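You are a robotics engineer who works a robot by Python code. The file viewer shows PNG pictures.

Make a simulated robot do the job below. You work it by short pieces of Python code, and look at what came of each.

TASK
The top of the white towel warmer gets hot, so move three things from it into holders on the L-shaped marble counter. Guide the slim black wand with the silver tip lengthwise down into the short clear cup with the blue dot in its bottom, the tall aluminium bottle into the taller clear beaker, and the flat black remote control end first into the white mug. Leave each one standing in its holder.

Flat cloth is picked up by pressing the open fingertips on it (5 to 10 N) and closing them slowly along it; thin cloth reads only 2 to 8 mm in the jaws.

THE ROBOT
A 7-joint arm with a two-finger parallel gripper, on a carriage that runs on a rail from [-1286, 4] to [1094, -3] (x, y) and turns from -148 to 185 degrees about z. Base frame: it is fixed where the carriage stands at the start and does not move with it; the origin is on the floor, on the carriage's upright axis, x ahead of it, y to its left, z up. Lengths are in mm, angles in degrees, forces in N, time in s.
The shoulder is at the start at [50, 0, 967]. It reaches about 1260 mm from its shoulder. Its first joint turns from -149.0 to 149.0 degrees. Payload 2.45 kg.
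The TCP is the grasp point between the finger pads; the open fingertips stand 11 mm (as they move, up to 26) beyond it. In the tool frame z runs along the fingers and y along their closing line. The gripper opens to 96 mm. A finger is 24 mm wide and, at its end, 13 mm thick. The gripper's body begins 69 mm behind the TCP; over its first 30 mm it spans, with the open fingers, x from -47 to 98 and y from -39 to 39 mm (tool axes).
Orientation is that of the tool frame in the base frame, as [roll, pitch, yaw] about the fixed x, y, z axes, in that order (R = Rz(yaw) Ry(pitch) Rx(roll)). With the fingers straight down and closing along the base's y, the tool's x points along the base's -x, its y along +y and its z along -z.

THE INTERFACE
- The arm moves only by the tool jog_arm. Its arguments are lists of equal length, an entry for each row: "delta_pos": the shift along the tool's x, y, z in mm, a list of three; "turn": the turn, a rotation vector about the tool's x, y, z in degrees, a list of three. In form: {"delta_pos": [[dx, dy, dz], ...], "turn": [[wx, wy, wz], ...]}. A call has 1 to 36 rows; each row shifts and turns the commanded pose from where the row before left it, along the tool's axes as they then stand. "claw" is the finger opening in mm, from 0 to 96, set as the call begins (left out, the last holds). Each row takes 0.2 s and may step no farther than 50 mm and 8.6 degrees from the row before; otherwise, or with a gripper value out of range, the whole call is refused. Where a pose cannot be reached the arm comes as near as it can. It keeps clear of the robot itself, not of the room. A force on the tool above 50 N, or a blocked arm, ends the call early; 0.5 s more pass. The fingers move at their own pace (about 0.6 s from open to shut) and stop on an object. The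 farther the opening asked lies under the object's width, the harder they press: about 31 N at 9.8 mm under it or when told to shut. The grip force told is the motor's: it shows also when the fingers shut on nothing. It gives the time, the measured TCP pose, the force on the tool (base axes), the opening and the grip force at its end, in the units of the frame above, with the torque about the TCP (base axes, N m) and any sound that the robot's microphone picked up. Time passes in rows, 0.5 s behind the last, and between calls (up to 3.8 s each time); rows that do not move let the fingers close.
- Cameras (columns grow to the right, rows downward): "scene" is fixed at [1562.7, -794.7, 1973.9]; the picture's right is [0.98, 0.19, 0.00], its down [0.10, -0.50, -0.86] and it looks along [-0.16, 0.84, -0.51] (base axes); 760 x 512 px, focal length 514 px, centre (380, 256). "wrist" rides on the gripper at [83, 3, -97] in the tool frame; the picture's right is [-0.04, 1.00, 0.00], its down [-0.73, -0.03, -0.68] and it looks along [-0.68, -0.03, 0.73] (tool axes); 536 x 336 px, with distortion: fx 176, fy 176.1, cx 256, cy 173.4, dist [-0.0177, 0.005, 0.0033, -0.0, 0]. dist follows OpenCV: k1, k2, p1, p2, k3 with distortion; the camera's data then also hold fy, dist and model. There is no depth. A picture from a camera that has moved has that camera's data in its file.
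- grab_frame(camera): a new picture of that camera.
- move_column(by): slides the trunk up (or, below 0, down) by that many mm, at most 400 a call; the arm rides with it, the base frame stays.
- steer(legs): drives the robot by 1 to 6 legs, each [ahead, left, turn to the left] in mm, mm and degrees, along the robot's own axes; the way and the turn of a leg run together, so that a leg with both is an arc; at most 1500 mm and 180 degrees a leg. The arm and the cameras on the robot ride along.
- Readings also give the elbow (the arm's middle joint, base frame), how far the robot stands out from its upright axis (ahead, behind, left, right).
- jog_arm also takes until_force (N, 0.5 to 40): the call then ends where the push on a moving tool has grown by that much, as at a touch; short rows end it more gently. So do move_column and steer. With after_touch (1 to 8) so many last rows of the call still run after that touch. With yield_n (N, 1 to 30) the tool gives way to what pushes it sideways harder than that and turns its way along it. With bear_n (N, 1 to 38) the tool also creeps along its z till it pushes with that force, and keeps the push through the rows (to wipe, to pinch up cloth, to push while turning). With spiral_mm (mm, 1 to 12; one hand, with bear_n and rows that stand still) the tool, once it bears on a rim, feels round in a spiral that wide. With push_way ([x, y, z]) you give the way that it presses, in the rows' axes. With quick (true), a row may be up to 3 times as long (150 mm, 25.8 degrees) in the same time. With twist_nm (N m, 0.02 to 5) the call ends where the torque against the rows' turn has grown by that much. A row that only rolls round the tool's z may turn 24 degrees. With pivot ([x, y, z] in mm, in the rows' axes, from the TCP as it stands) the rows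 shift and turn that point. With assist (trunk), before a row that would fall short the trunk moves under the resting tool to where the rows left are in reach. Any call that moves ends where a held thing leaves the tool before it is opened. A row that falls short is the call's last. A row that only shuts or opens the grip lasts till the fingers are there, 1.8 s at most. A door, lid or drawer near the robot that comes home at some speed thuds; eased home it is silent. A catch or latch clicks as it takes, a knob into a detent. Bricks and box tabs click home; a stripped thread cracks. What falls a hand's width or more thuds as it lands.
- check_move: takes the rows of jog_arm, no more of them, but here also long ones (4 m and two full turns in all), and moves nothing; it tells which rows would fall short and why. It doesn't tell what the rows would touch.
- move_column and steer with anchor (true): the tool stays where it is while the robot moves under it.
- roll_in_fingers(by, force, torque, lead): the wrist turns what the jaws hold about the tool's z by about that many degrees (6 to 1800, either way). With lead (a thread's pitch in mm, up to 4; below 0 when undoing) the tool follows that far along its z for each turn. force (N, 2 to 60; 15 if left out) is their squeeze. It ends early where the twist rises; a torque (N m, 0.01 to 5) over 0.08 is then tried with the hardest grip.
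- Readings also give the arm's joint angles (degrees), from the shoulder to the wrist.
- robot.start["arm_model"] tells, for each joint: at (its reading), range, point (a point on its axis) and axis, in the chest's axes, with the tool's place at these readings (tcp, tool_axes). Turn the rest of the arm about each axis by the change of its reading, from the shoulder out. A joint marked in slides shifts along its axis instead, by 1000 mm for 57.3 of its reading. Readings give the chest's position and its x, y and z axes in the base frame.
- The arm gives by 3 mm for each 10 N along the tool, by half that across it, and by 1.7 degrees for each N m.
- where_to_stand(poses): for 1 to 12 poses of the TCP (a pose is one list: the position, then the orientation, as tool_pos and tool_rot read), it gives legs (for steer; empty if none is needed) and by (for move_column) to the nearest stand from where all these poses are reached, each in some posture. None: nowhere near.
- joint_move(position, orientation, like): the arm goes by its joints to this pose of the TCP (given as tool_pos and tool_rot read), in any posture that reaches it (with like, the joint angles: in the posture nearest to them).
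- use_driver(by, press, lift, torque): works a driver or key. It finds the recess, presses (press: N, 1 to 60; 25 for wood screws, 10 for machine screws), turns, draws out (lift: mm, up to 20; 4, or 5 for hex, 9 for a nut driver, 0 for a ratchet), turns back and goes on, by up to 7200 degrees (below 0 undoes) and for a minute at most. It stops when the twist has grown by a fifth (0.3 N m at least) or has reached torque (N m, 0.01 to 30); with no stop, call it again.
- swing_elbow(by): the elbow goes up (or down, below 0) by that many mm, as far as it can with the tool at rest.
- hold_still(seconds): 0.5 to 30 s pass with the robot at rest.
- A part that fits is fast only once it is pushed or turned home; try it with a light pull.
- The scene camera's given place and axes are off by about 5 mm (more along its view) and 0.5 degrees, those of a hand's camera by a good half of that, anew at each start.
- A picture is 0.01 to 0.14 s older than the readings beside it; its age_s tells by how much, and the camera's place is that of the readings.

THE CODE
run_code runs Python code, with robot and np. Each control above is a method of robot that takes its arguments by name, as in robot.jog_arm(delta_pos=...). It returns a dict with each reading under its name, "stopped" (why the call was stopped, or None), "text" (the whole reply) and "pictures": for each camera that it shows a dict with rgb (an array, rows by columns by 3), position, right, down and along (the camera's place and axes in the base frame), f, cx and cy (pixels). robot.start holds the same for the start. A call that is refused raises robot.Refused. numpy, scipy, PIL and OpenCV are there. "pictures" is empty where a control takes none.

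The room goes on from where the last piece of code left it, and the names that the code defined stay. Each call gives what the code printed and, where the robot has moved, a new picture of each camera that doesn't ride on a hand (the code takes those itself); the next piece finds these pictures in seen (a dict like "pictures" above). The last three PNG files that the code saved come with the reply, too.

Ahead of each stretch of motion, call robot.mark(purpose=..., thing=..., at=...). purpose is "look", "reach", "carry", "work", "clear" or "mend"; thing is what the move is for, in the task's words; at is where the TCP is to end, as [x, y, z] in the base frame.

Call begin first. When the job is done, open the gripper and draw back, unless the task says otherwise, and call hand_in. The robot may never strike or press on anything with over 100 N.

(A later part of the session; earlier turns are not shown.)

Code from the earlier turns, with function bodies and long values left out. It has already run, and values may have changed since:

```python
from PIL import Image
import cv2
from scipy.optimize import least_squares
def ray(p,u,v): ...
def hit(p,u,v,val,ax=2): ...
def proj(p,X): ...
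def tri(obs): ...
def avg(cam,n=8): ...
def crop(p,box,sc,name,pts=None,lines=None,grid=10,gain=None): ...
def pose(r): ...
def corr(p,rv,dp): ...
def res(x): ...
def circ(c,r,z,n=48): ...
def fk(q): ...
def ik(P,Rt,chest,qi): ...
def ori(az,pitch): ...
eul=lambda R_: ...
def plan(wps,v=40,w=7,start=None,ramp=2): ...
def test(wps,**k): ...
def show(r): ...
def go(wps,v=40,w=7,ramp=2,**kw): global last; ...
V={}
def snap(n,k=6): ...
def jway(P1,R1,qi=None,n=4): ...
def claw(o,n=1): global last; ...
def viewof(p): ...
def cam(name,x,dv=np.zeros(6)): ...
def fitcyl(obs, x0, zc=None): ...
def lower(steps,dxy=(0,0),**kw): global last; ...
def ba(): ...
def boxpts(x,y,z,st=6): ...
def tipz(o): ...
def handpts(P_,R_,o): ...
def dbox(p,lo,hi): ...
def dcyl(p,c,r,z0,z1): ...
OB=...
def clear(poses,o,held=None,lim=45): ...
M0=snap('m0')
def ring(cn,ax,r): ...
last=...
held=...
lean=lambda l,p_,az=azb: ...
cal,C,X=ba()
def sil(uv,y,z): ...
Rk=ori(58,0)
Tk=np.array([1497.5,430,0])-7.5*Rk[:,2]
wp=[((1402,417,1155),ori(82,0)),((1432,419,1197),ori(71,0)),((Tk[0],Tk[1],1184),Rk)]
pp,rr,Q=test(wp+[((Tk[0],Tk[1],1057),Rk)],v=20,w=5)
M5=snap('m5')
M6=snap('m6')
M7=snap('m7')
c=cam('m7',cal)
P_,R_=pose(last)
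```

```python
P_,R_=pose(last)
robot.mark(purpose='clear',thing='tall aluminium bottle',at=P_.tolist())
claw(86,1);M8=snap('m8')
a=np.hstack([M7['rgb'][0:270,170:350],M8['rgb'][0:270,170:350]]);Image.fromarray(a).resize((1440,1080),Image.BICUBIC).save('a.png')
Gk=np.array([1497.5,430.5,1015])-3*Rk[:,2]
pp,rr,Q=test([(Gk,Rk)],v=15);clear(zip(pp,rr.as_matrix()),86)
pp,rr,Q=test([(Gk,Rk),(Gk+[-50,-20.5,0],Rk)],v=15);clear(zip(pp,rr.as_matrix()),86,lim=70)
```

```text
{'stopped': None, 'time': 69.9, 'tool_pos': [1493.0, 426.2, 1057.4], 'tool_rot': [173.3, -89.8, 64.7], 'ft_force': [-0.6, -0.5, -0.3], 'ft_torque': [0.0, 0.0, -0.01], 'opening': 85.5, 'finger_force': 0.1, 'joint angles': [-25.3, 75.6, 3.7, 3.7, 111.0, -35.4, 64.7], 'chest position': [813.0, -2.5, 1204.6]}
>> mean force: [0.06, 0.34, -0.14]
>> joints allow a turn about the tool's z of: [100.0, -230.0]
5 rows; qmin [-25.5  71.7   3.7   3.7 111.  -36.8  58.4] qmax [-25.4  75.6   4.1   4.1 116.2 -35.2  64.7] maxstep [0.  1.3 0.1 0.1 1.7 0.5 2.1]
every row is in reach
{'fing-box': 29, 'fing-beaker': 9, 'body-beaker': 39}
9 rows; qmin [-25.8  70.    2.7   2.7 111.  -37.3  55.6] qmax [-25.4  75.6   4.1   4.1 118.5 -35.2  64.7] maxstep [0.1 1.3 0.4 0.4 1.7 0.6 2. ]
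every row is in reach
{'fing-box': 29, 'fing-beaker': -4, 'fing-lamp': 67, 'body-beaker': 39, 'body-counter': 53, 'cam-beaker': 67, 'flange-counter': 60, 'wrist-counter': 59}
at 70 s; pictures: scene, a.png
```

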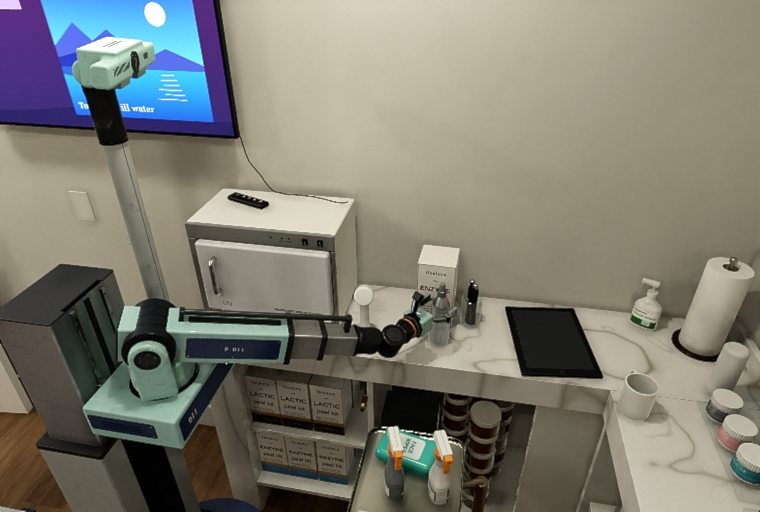

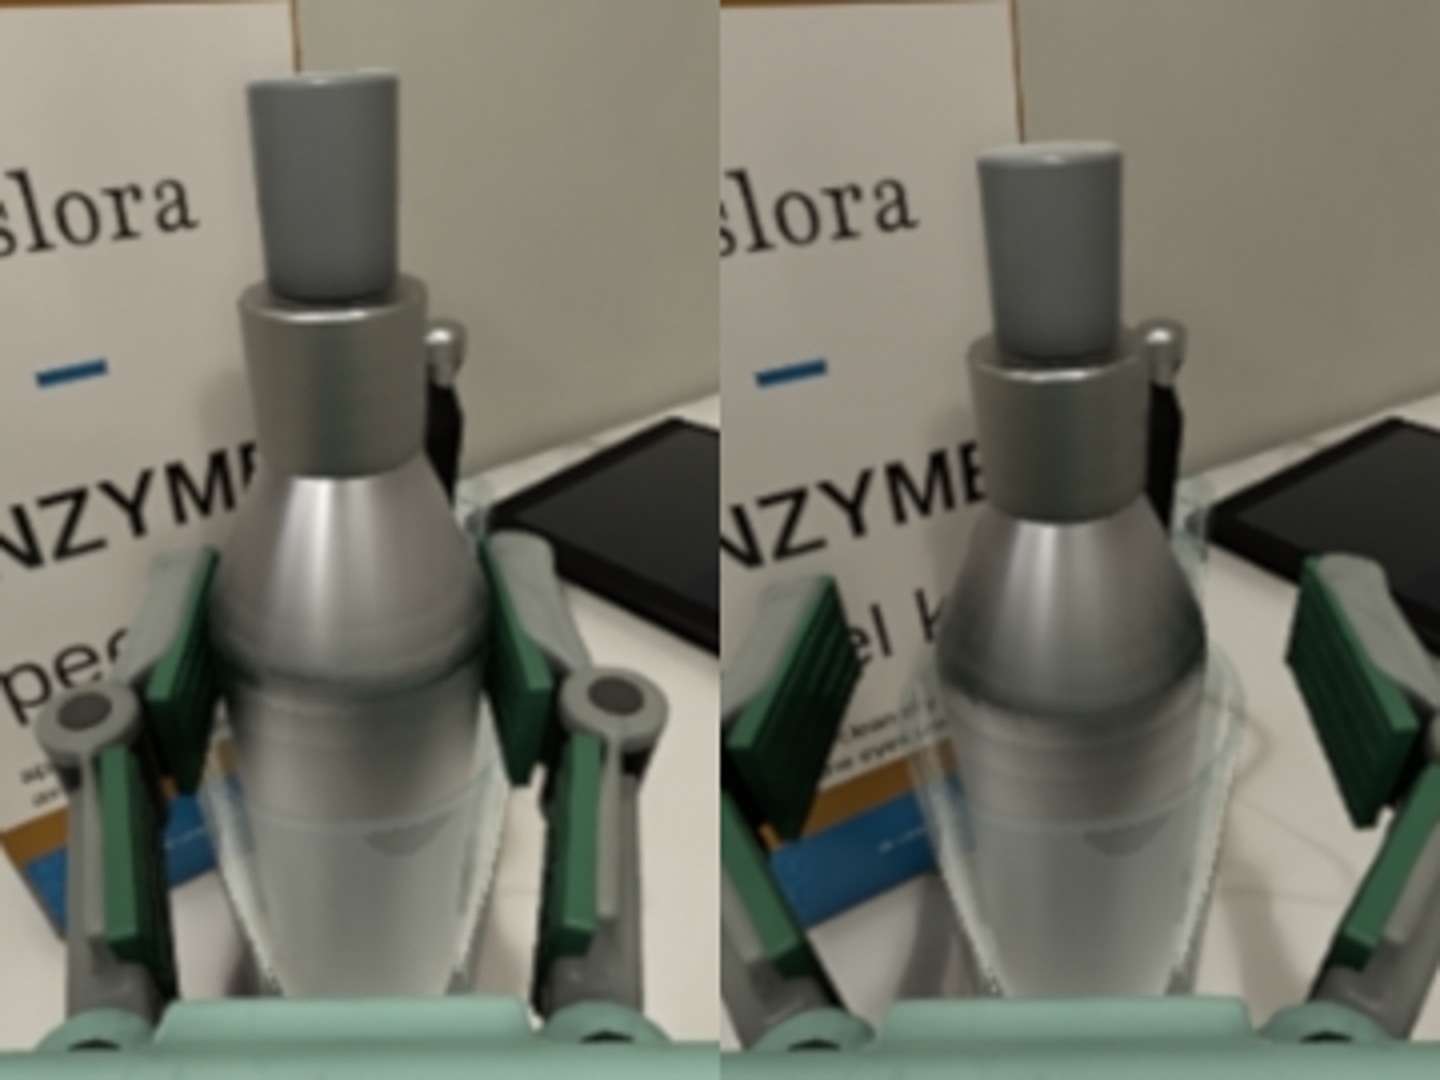

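```python
Gk=np.array([1497.5,430.3,1015])-4*Rk[:,2]
robot.mark(purpose='mend',thing='taller clear beaker',at=Gk.tolist())
go([(Gk,Rk)],v=15,ramp=1);M9=snap('m9')
claw(54,2);M10=snap('m10')
a=np.hstack([M9['rgb'][0:270,170:350],M10['rgb'][0:270,170:350]]);Image.fromarray(a).resize((1440,1080),Image.BICUBIC).save('a.png')
```

```text
{'stopped': None, 'time': 71.2, 'tool_pos': [1495.5, 426.1, 1014.8], 'tool_rot': [166.4, -89.9, 71.6], 'ft_force': [-0.3, 0.8, 0.4], 'ft_torque': [0.02, 0.01, 0.02], 'opening': 85.5, 'finger_force': 0.0, 'joint angles': [-25.3, 71.7, 4.1, 4.1, 115.9, -37.0, 58.7], 'chest position': [813.1, -2.5, 1204.6]}
>> joints allow a turn about the tool's z of: [110.0, -230.0]
{'stopped': None, 'time': 72.2, 'tool_pos': [1495.0, 426.1, 1014.4], 'tool_rot': [10.4, -89.5, -132.4], 'ft_force': [-0.1, -0.3, 0.5], 'ft_torque': [0.06, -0.1, 0.01], 'opening': 65.6, 'finger_force': 31.3, 'joint angles': [-25.3, 71.5, 4.1, 4.1, 117.0, -37.4, 57.5], 'chest position': [813.0, -2.5, 1204.6]}
>> mean force: [0.02, 0.25, 0.31]
>> joints allow a turn about the tool's z of: [110.0, -230.0]
at 72 s; pictures: scene, a.png
```

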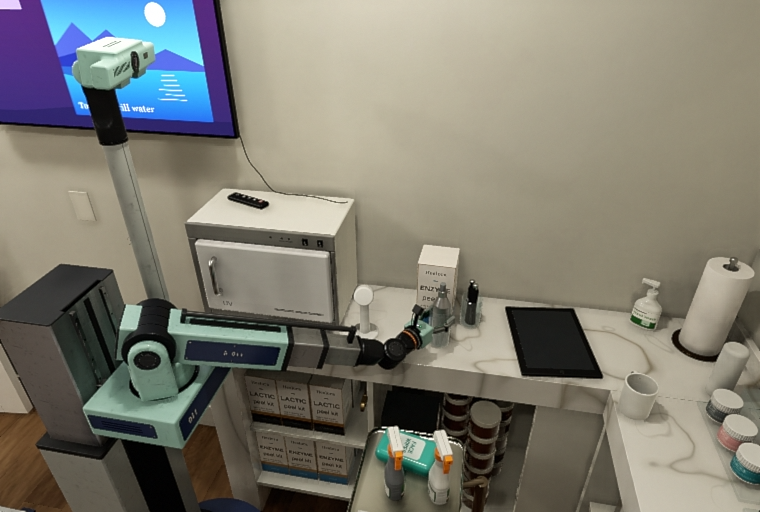

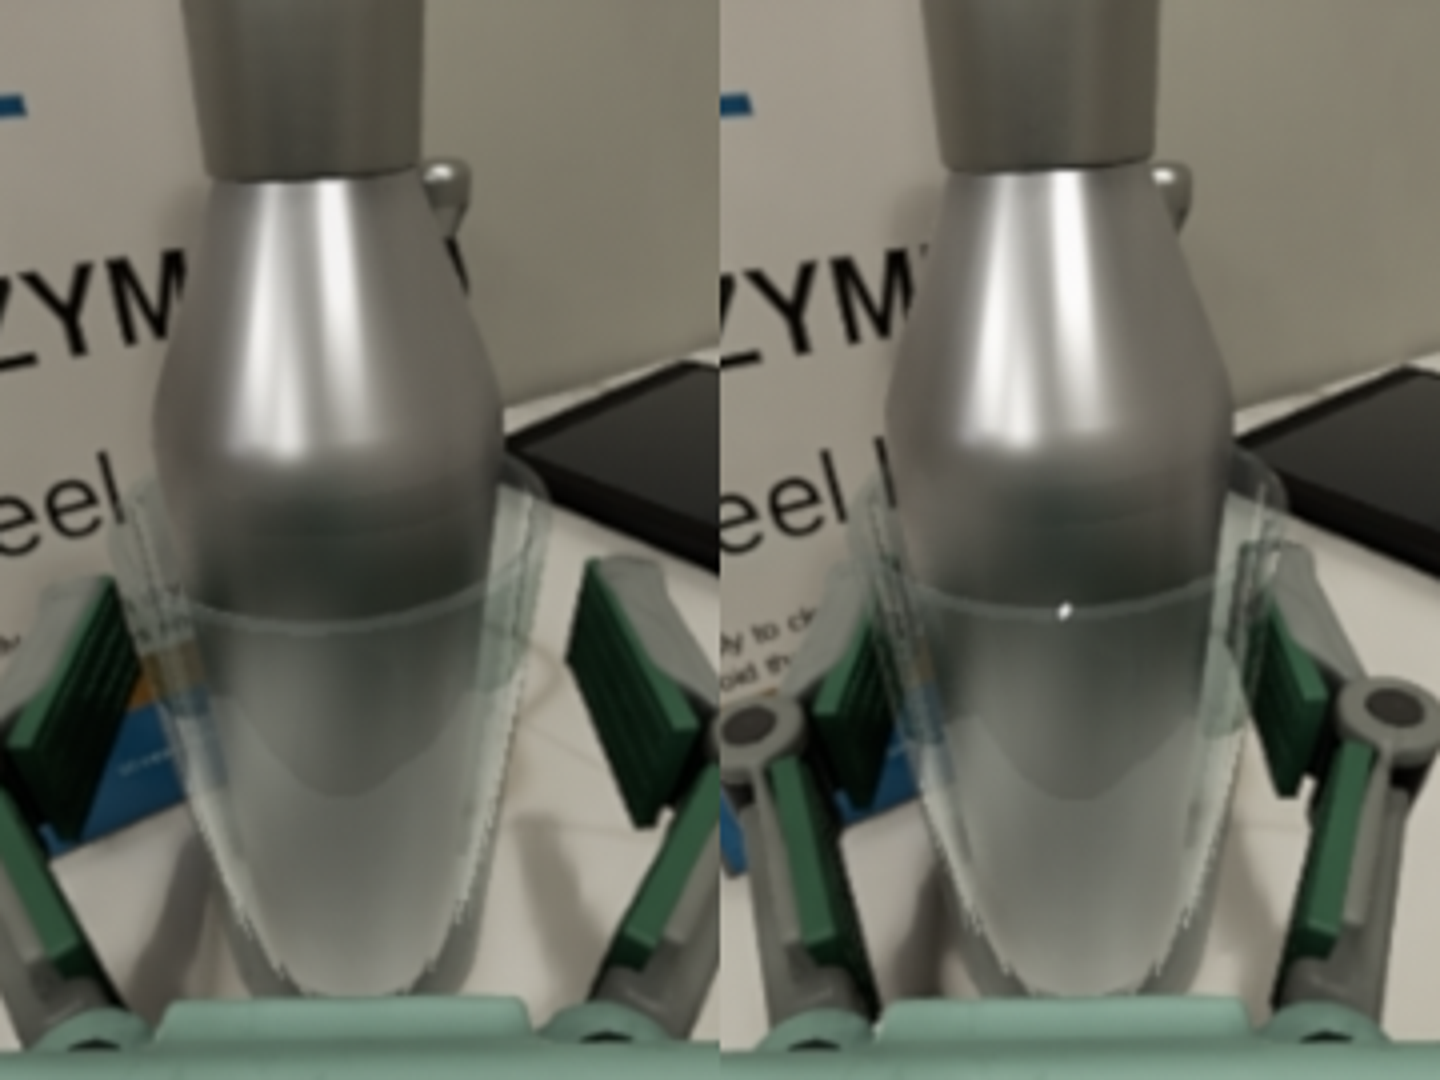

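```python
P_,R_=pose(last);d=np.array([-50,-20.5,0])
robot.mark(purpose='mend',thing='taller clear beaker',at=(P_+d).tolist())
go([(P_+[0,0,7]+.04*d,R_),(P_+[0,0,9]+.5*d,R_),(P_+d+[0,0,6],R_)],v=9,ramp=2);snap('m11')
lower([1.5]*8,until_force=4.5)
M12=snap('m12')
a=np.hstack([V['m11']['W']['rgb'][0:270,170:350],M12['rgb'][0:270,170:350]]);Image.fromarray(a).resize((1440,1080),Image.BICUBIC).save('a.png')
```

```text
{'stopped': None, 'time': 74.4, 'tool_pos': [1446.4, 406.6, 1021.4], 'tool_rot': [1.4, -89.8, -123.2], 'ft_force': [-0.2, -0.3, -3.2], 'ft_torque': [-0.01, 0.03, 0.02], 'opening': 65.6, 'finger_force': 31.4, 'joint angles': [-25.6, 70.4, 2.6, 2.6, 118.2, -37.5, 56.1], 'chest position': [813.2, -2.4, 1204.6]}
>> joints allow a turn about the tool's z of: [110.0, -230.0]
{'stopped': "stopped in row 8: the force on the tool changed by as much as was asked; the commanded pose now lies on the row's line, as far along as the tool got", 'time': 76.4, 'tool_pos': [1444.9, 404.8, 1014.2], 'tool_rot': [14.6, -89.5, -136.5], 'ft_force': [0.3, -0.5, 0.3], 'ft_torque': [0.01, -0.13, -0.01], 'opening': 65.6, 'finger_force': 31.0, 'joint angles': [-25.5, 69.7, 2.7, 2.7, 119.3, -38.1, 54.7], 'chest position': [813.0, -2.6, 1204.6]}
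>> joints allow a turn about the tool's z of: [110.0, -220.0]
>> stopped in row 8: the force on the tool changed by as much as was asked; the commanded pose now lies on the row's line, as far along as the tool got
at 76 s; pictures: scene, a.png
```

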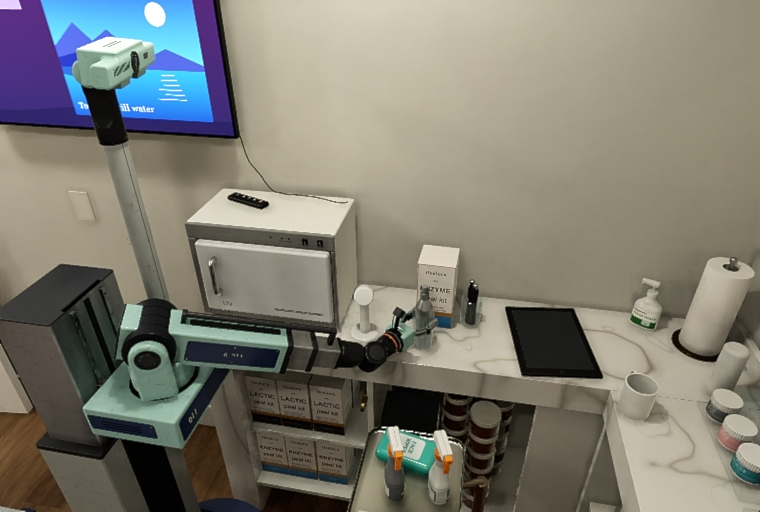

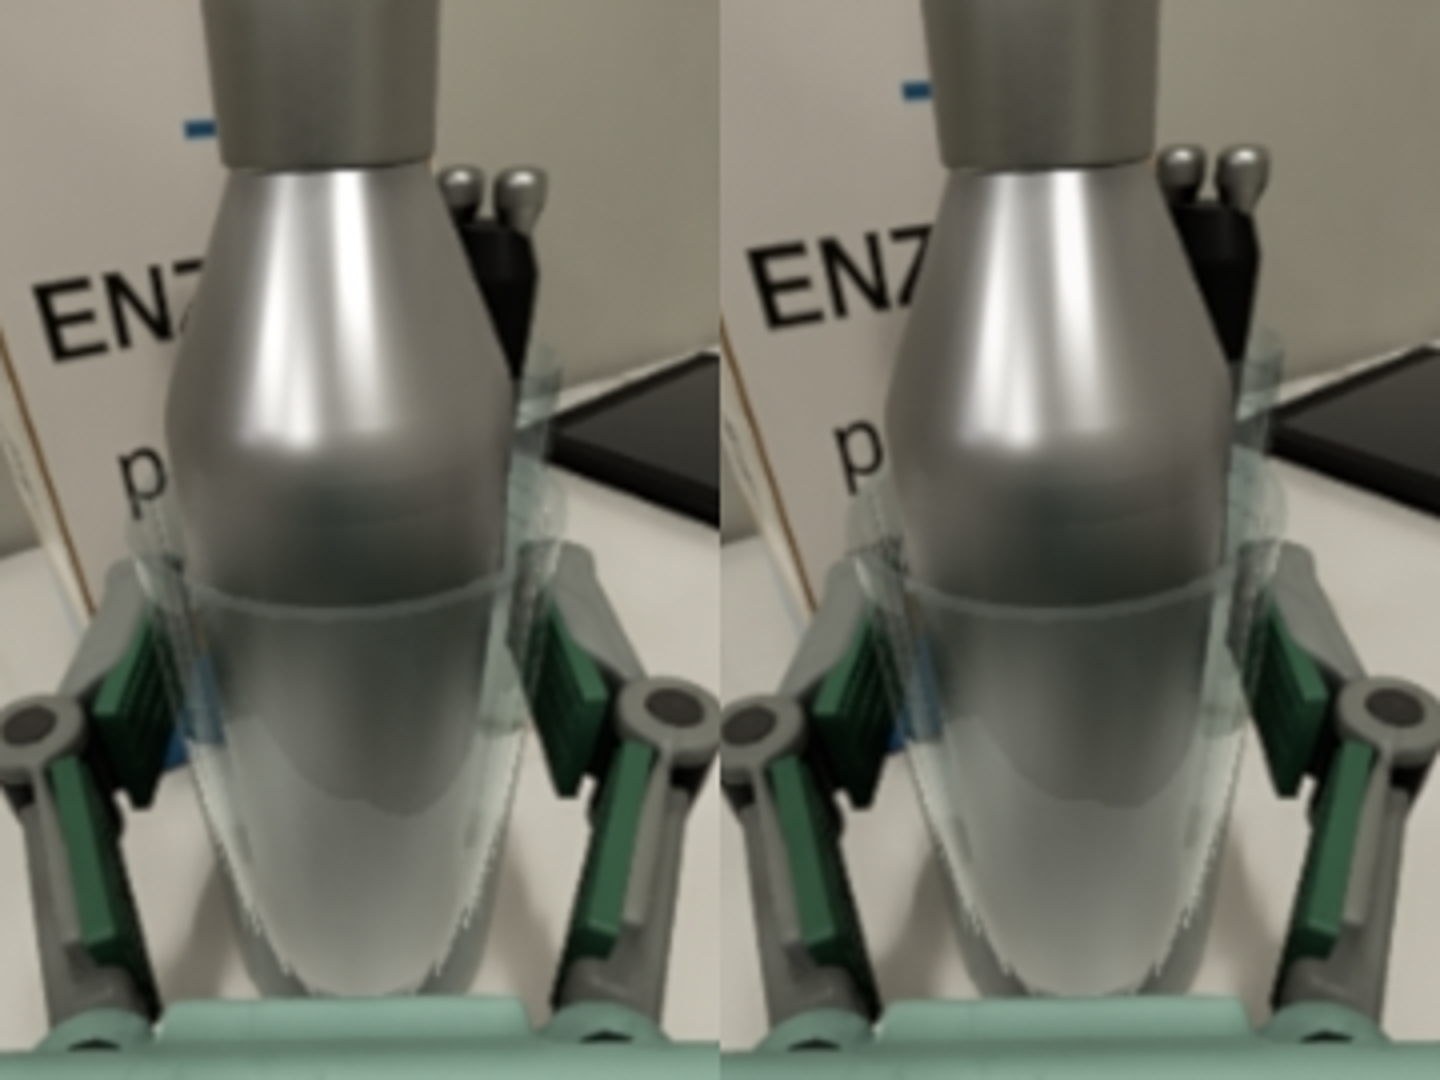

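```python
def rempts(x):
    cx,cy,az,L,Wd,zt_=x;a=np.radians(az);f=np.array([np.cos(a),np.sin(a),0]);g=np.array([-f[1],f[0],0]);r=4.;o=[]
    sp=np.array([[np.cos(u)*np.cos(v),np.sin(u)*np.cos(v),np.sin(v)] for u in np.linspace(0,2*np.pi,13)[:-1] for v in np.linspace(-np.pi/2,np.pi/2,7)])*r
    for i in(1,-1):
        for j in(1,-1):
            for z in(1264+r,zt_-r):o.append(np.array([cx,cy,z])+i*(L/2-r)*f+j*(Wd/2-r)*g+sp)
    return np.vstack(o)
x0=np.array([866,570,160,145,40,1283.]);sup=[]
dirs=np.array([[np.cos(t),np.sin(t)] for t in np.linspace(0,2*np.pi,73)[:-1]])
for nm in ['a2','a3','a4','a5','b5']:
    c=C[nm];pr=proj(c,rempts(x0));lo=(pr.min(0)-7).astype(int);hi=(pr.max(0)+8).astype(int)
    g=V[nm]['W']['rgb'][lo[1]:hi[1],lo[0]:hi[0]].mean(2).astype(np.float32);g=cv2.resize(g,None,fx=6,fy=6,interpolation=cv2.INTER_LINEAR)
    n_,lab,st,_=cv2.connectedComponentsWithStats((g<np.median(g)*.5).astype(np.uint8));k=1+st[1:,4].argmax()
    yy,xx=np.nonzero(lab==k);uv=(np.c_[xx,yy]+.5)/6-.5+lo;sup.append((c,(uv@dirs.T).max(0)))
o=least_squares(lambda x:np.concatenate([(proj(c,rempts(x))@dirs.T).max(0)-h for c,h in sup]),x0);RM=o.x;print(RM,np.std(o.fun))
fr=np.array([np.cos(np.radians(RM[2])),np.sin(np.radians(RM[2])),0])
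OB['beaker']=lambda p:np.minimum(dcyl(p,(1447.5,409.5),33.4,915,1060),dcyl(p,(1447.5,409.5),22,915,1130))
PR=58;Rr=ori(RM[2],PR)
Gr=np.array([RM[0],RM[1],1264+3+24*np.sin(np.radians(PR))+12*np.cos(np.radians(PR))])-45*fr;print(Gr)
P_,R_=pose(last)
w1=[(P_-45*Rk[:,2]+[0,0,40],ori(60,2)),((1405,340,1140),ori(74,7))]
w2=[((1330,350,1300),ori(100,18)),((1190,420,1395),ori(124,30)),((1050,495,1385),ori(148,46)),(Gr-70*Rr[:,2],Rr)]
pp,rr,Q=test(w1+w2+[(Gr,Rr)]);clear(zip(pp,rr.as_matrix()),88);print(Q[::2])
```

```text
[ 861.1  572.2  160.5  141.6   36.8 1281.7] 0.34206654373364875
[ 903.5  557.3 1293.7]
25 rows; qmin [ -74.1   69.6    1.     1.    34.4 -117.8   54.8] qmax [-14.9 122.9   5.1   5.1 119.2 -38.1 116.1] maxstep [ 5.6  5.2  0.6  0.6 10.6  8.3 10.4]
would fall short: row 19, 20 (row 19: joint 6 at its end (1 is at the shoulder); short by 8.0 mm and 2.0 degrees; another posture of the arm reaches the last pose; with assist the robot looks for a place from which the rows are in reach)
{'fing-beaker': 10, 'fing-warmer': 11, 'body-beaker': 41, 'cam-tv': 44}
[[ -25.6   69.6    2.7    2.7  119.2  -38.1   54.8]
 [ -23.4   71.7    1.7    1.7  112.4  -38.9   61.5]
 [ -17.8   80.4    1.     1.    91.9  -49.5   81.4]
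 [ -15.1   90.7    1.4    1.4   79.5  -65.    95.1]
 [ -15.2  100.2    2.     2.    73.5  -78.5  103.6]
 [ -17.1  108.5    2.7    2.7   70.5  -91.4  109.2]
 [ -22.1  115.1    3.2    3.2   68.4  -99.4  113.5]
 [ -29.4  119.8    3.6    3.6   65.6 -105.   116.1]
 [ -38.5  121.6    4.     4.    60.6 -110.4  114.8]
 [ -48.4  122.5    4.5    4.5   53.9 -114.9  112.1]
 [ -59.3  122.9    4.9    4.9   45.  -117.2  109.4]
 [ -69.6  121.8    5.1    5.1   36.6 -116.9  107.5]
 [ -73.6  117.7    4.4    4.4   34.7 -111.7  108. ]]
at 76 s; pictures: scene
```

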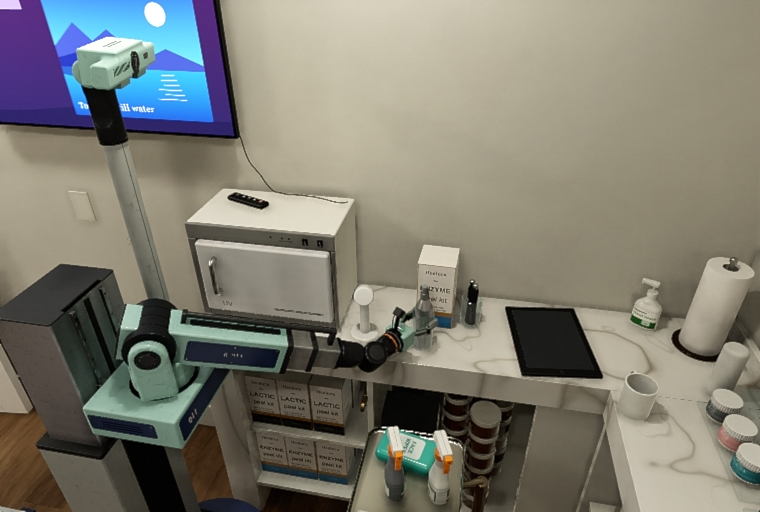

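```python
PR=52;Rr=ori(RM[2],PR)
Gr=np.array([RM[0],RM[1],1264+3+24.3*np.sin(np.radians(PR))+12*np.cos(np.radians(PR))])-48*fr;print(Gr)
w2=[((1330,350,1300),ori(100,16)),((1190,420,1385),ori(122,26)),((1050,500,1375),ori(146,40)),(Gr-60*Rr[:,2],Rr)]
pp,rr,Q=test(w1+w2+[(Gr,Rr)]);clear(zip(pp,rr.as_matrix()),88)
if Q[:,5].min()>-114.6:
    robot.mark(purpose='clear',thing='taller clear beaker',at=[1405,340,1140])
    claw(88,1);go(w1,v=30,ramp=1);snap('r0')
    robot.mark(purpose='reach',thing='flat black remote control',at=Gr.tolist())
    go(w2,claw=60);R1=snap('r1');c=cam('r1',cal)
    hull=lambda q:(lambda h:np.vstack([h,h[:1]]))(cv2.convexHull(q.astype(np.float32))[:,0])
    crop(R1,(150,0,370,270),4,'a.png',lines=[hull(proj(c,rempts(RM)))],pts=proj(c,[X['red'],X['b5']]))
    crop(V['r1']['S'],(330,235,510,385),7,'b.png')
```

```text
[ 906.3  556.3 1293.5]
24 rows; qmin [ -71.8   69.6    1.     1.    40.7 -115.3   54.8] qmax [-14.9 120.8   4.7   4.7 119.2 -38.1 115.9] maxstep [ 5.3  5.2  0.6  0.6 10.7  8.5 10.5]
every row is in reach
{'fing-beaker': 10, 'fing-warmer': 11, 'body-beaker': 41}
at 76 s; pictures: scene
```

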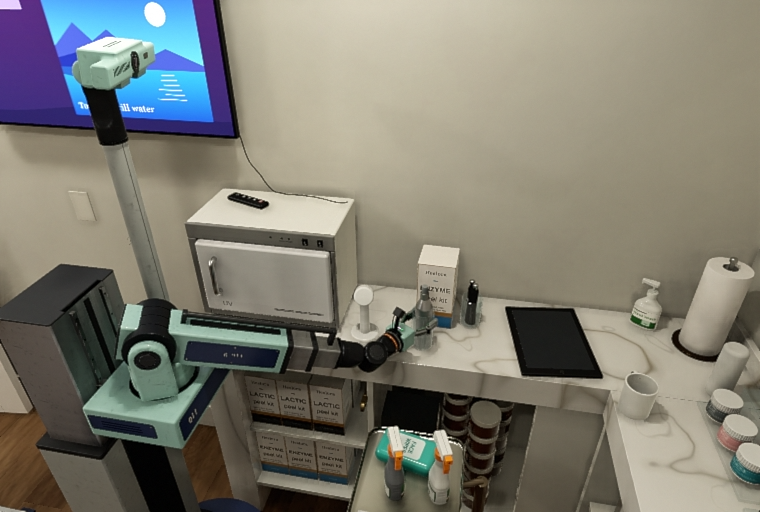

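```python
PR=50;Rr=ori(RM[2],PR)
Gr=np.array([RM[0],RM[1],1264+3+24.3*np.sin(np.radians(PR))+12*np.cos(np.radians(PR))])-48*fr;print(Gr)
w2=[((1330,350,1300),ori(100,16)),((1190,420,1380),ori(121,25)),((1040,505,1365),ori(143,38)),(Gr-27*fr+[0,0,37],Rr)]
pp,rr,Q=test(w1+w2+[(Gr,Rr)]);clear(zip(pp,rr.as_matrix()),88)
if Q[:,5].min()>-114.6:
    robot.mark(purpose='clear',thing='taller clear beaker',at=[1405,340,1140])
    claw(88,1);go(w1,v=30,ramp=1);snap('r0')
    robot.mark(purpose='reach',thing='flat black remote control',at=Gr.tolist())
    go(w2,claw=60);R1=snap('r1');c=cam('r1',cal)
    hull=lambda q:(lambda h:np.vstack([h,h[:1]]))(cv2.convexHull(q.astype(np.float32))[:,0])
    crop(R1,(150,0,370,270),4,'a.png',lines=[hull(proj(c,rempts(RM)))],pts=proj(c,[X['red'],X['b5']]))
    crop(V['r1']['S'],(330,235,510,385),7,'b.png')
```

```text
[ 906.3  556.3 1293.3]
24 rows; qmin [ -71.2   69.6    1.     1.    42.7 -113.4   54.8] qmax [-14.9 119.9   4.5   4.5 119.2 -38.1 115.8] maxstep [ 5.1  5.2  0.6  0.6 10.7  8.5 10.5]
every row is in reach
{'fing-beaker': 10, 'fing-warmer': 10, 'body-beaker': 41}
{'stopped': None, 'time': 77.0, 'tool_pos': [1445.6, 405.4, 1014.5], 'tool_rot': [13.5, -89.4, -135.5], 'ft_force': [-0.8, 0.0, -0.8], 'ft_torque': [0.02, -0.02, -0.03], 'opening': 87.5, 'finger_force': 0.1, 'joint angles': [-25.6, 69.7, 2.7, 2.7, 119.4, -38.0, 54.6], 'chest position': [813.0, -2.6, 1204.6]}
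>> mean force: [-0.23, 0.27, 0.14]
>> joints allow a turn about the tool's z of: [110.0, -220.0]
{'stopped': None, 'time': 78.9, 'tool_pos': [1406.7, 339.2, 1138.5], 'tool_rot': [-177.3, -82.5, 71.6], 'ft_force': [-0.3, -0.7, -0.4], 'ft_torque': [0.0, 0.02, -0.01], 'opening': 87.5, 'finger_force': 0.0, 'joint angles': [-15.7, 85.9, 1.3, 1.3, 83.9, -58.3, 90.0], 'chest position': [813.0, -2.6, 1204.6]}
>> joints allow a turn about the tool's z of: [80.0, -260.0]
{'stopped': None, 'time': 83.3, 'tool_pos': [929.6, 549.1, 1330.6], 'tool_rot': [179.4, -39.8, 160.9], 'ft_force': [0.1, 0.6, -0.5], 'ft_torque': [0.01, -0.01, 0.03], 'opening': 59.6, 'finger_force': 0.0, 'joint angles': [-68.6, 118.4, 4.4, 4.4, 43.8, -112.3, 107.5], 'chest position': [813.1, -2.6, 1204.6]}
>> joints allow a turn about the tool's z of: [60.0, -280.0]
at 83 s; pictures: scene, a.png, b.png
```

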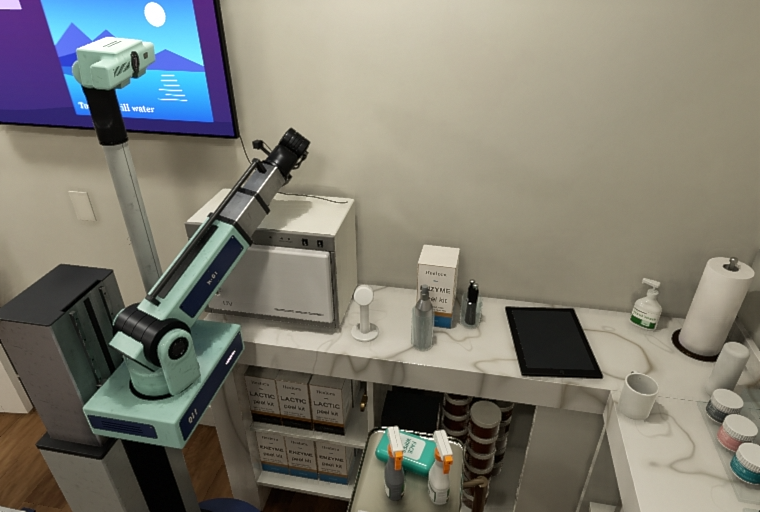

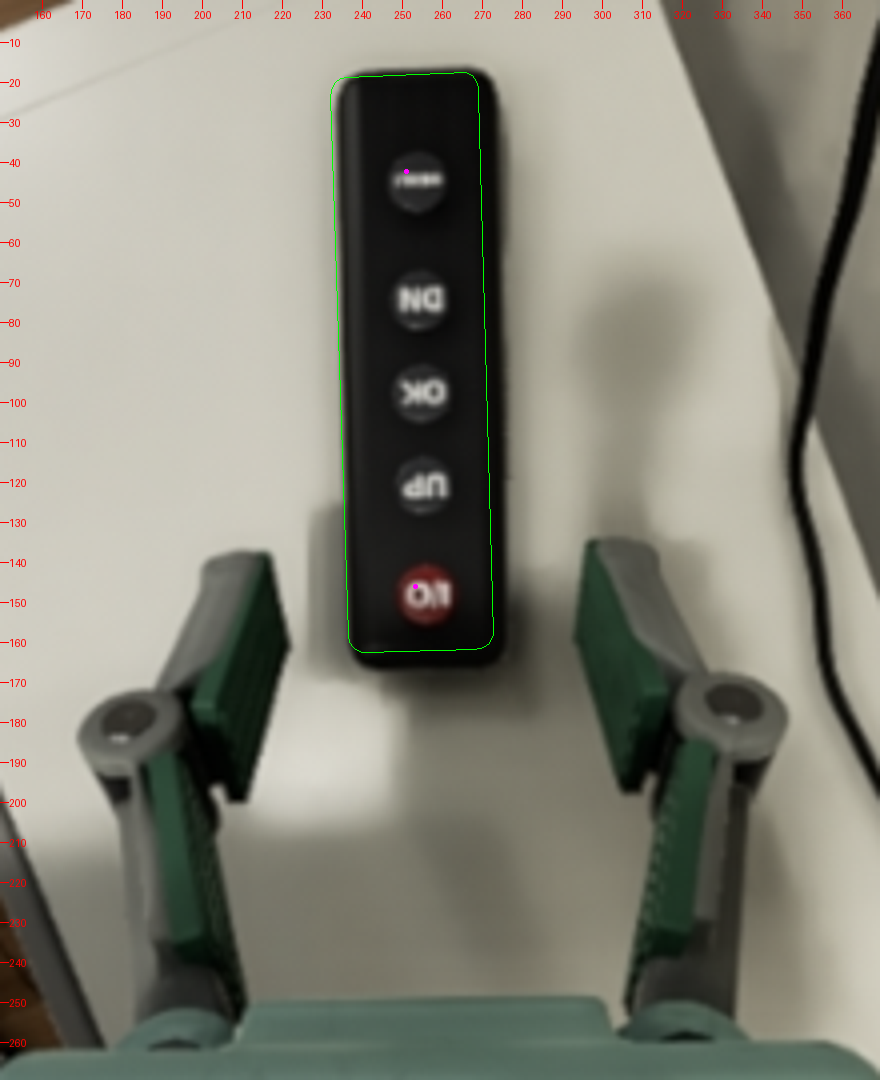

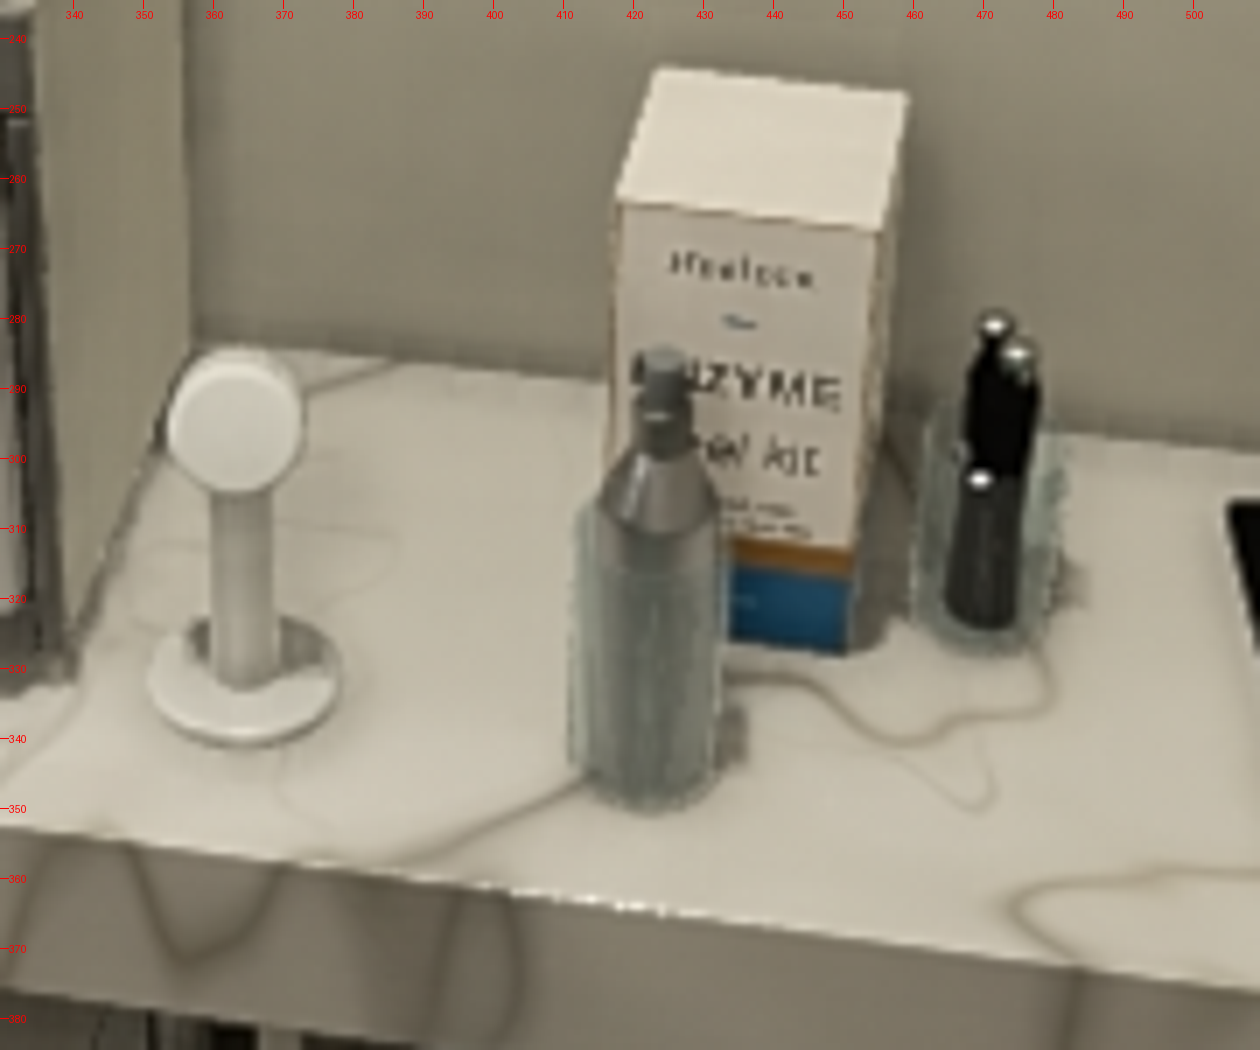

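```python
Gr2=Gr+2.0*Rr[:,1]-1.5*fr+[0,0,.7]
robot.mark(purpose='reach',thing='flat black remote control',at=Gr2.tolist())
go([(Gr2,Rr)],v=5,ramp=0,until_force=4);R2_=snap('r2');print(Gr2)
c=cam('r2',cal)
crop(R2_,(150,0,370,270),4,'a.png',lines=[hull(proj(c,rempts(RM)))],pts=proj(c,[X['red'],X['b5']]))
```

```text
{'stopped': None, 'time': 85.6, 'tool_pos': [909.3, 557.3, 1294.8], 'tool_rot': [-179.7, -40.1, 160.3], 'ft_force': [-0.1, 0.4, 0.4], 'ft_torque': [-0.01, 0.0, -0.01], 'opening': 59.6, 'finger_force': 0.1, 'joint angles': [-70.8, 115.2, 4.1, 4.1, 42.9, -109.0, 107.3], 'chest position': [813.0, -2.5, 1204.6]}
>> joints allow a turn about the tool's z of: [60.0, -280.0]
[ 908.4  557.6 1294. ]
at 86 s; pictures: scene, a.png
```

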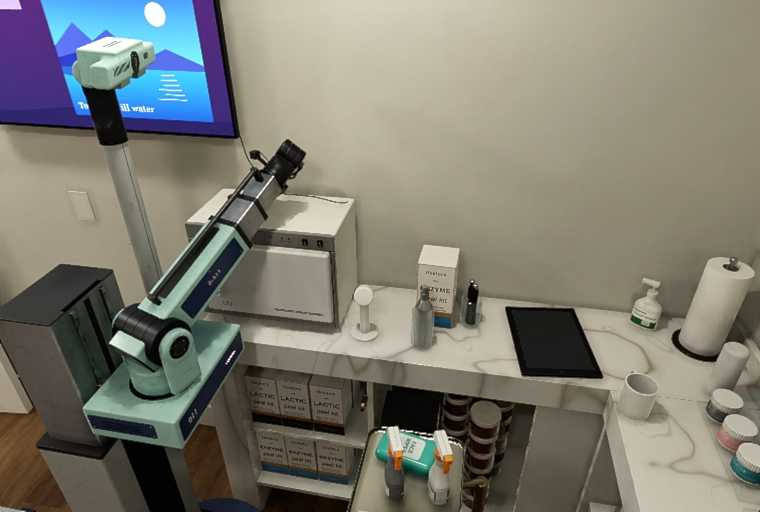

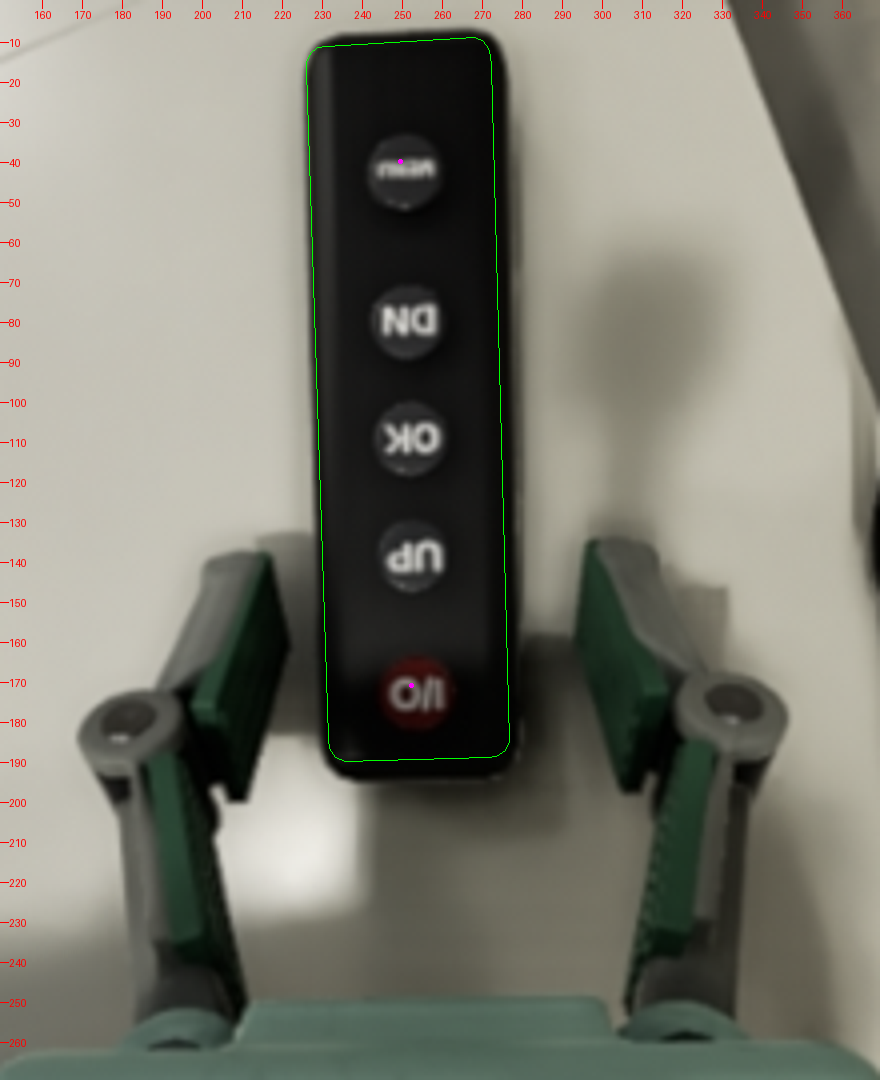

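```python
claw(0,2);R3=snap('r3');P_,R_=pose(last)
if 35<last['opening']<42:
    d=np.array([0,0,21.])-6*fr
    robot.mark(purpose='carry',thing='flat black remote control',at=(P_+d).tolist())
    last=robot.jog_arm(delta_pos=[(d@R_/3).tolist()]*3+[[0,0,0]]*3,turn=[[0,0,0]]*6);show(last)
R4=snap('r4')
a=np.hstack([R3['rgb'][0:270,170:350],R4['rgb'][0:270,170:350]]);Image.fromarray(a).resize((1440,1080),Image.BICUBIC).save('a.png')
crop(M0,(355,205,425,265),14,'b.png')
```

```text
{'stopped': None, 'time': 86.6, 'tool_pos': [909.9, 556.8, 1294.9], 'tool_rot': [-179.8, -40.1, 160.3], 'ft_force': [0.7, -0.7, -0.5], 'ft_torque': [-0.02, -0.07, -0.03], 'opening': 42.2, 'finger_force': 31.1, 'joint angles': [-70.9, 115.2, 4.0, 4.0, 42.9, -108.8, 107.3], 'chest position': [813.0, -2.5, 1204.6]}
>> mean force: [0.33, 0.0, 0.41]
>> joints allow a turn about the tool's z of: [60.0, -280.0]
at 87 s; pictures: scene, a.png, b.png
```

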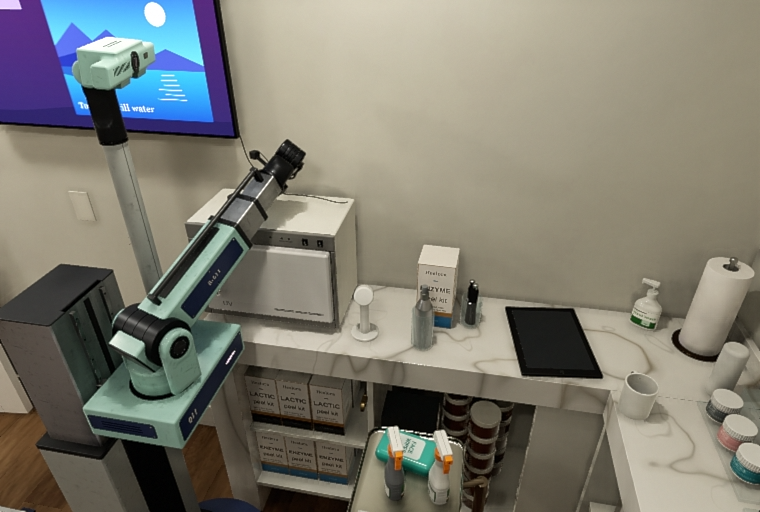

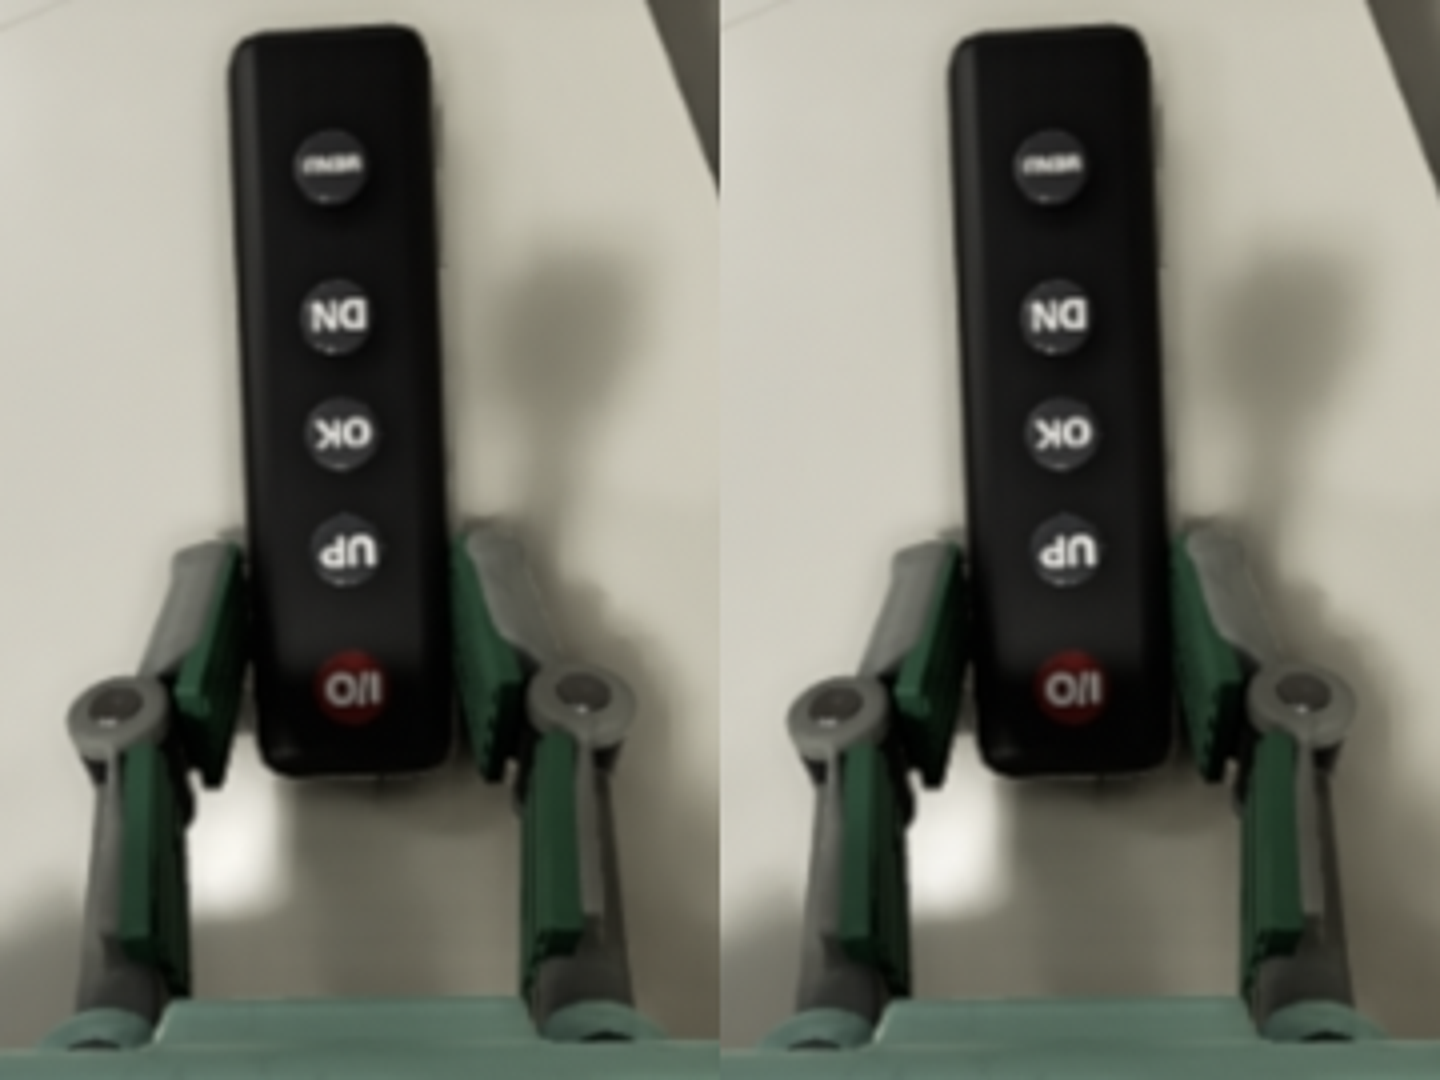

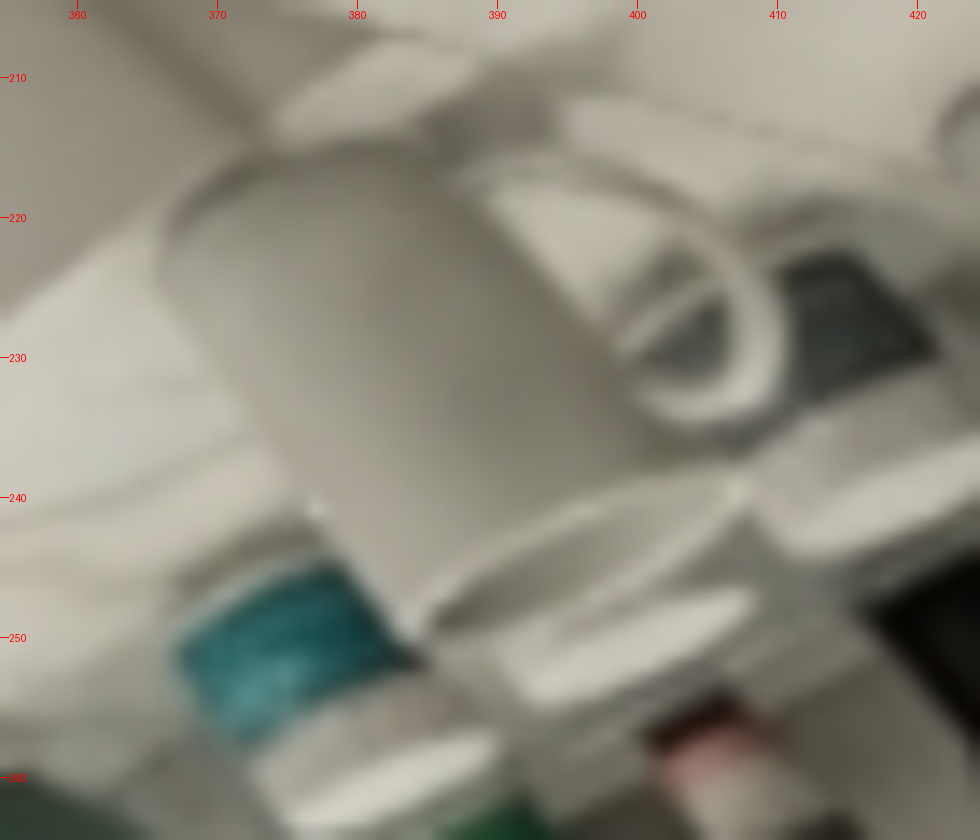

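```python
P3,Rg3=pose(last)
d=np.array([0,0,21.])-6*fr
robot.mark(purpose='carry',thing='flat black remote control',at=(P3+d).tolist())
last=robot.jog_arm(delta_pos=[(d@Rg3/3).tolist()]*3+[[0,0,0]]*3,turn=[[0,0,0]]*6);show(last)
R4=snap('r4')
a=np.hstack([R3['rgb'][0:270,170:350],R4['rgb'][0:270,170:350]]);Image.fromarray(a).resize((1440,1080),Image.BICUBIC).save('a.png')
mg=[('S','top',[(624.4,379.5),(628,374),(637,372.2),(650,376.7),(658.3,387),(655,393.3),(647,395.5),(637,393.3),(628,387.3)]),('S','bot',[(637,419.2),(627,416.3),(646,417.3)]),
('m0','top',[(383,250),(408.5,239),(396,240.3),(396,248)]),('m0','bot',[(380,214.5),(370,217.3),(365.7,222.5)])]
MG,e=fitcyl(mg,[2029,258,39,915,1005],915);print(MG,e)
```

```text
{'stopped': None, 'time': 87.8, 'tool_pos': [914.0, 555.9, 1314.6], 'tool_rot': [-179.8, -39.9, 160.3], 'ft_force': [-0.2, -1.4, -0.8], 'ft_torque': [-0.02, -0.06, 0.0], 'opening': 42.2, 'finger_force': 30.5, 'joint angles': [-70.2, 117.0, 4.3, 4.3, 43.4, -110.6, 108.1], 'chest position': [813.0, -2.5, 1204.6]}
>> mean force: [0.02, -0.27, -0.9]
>> joints allow a turn about the tool's z of: [60.0, -280.0]
[2029.   254.6   39.7  916.7 1007.9] [ 0.2  0.4 -0.1 -0.2 -0.2  0.1 -0.4 -0.5 -0.4  0.9  0.9  0.5 -0.8 -0.4
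 -0.  -0.6  0.8 -1.  -0.1  0.9]
at 88 s; pictures: scene, a.png
```

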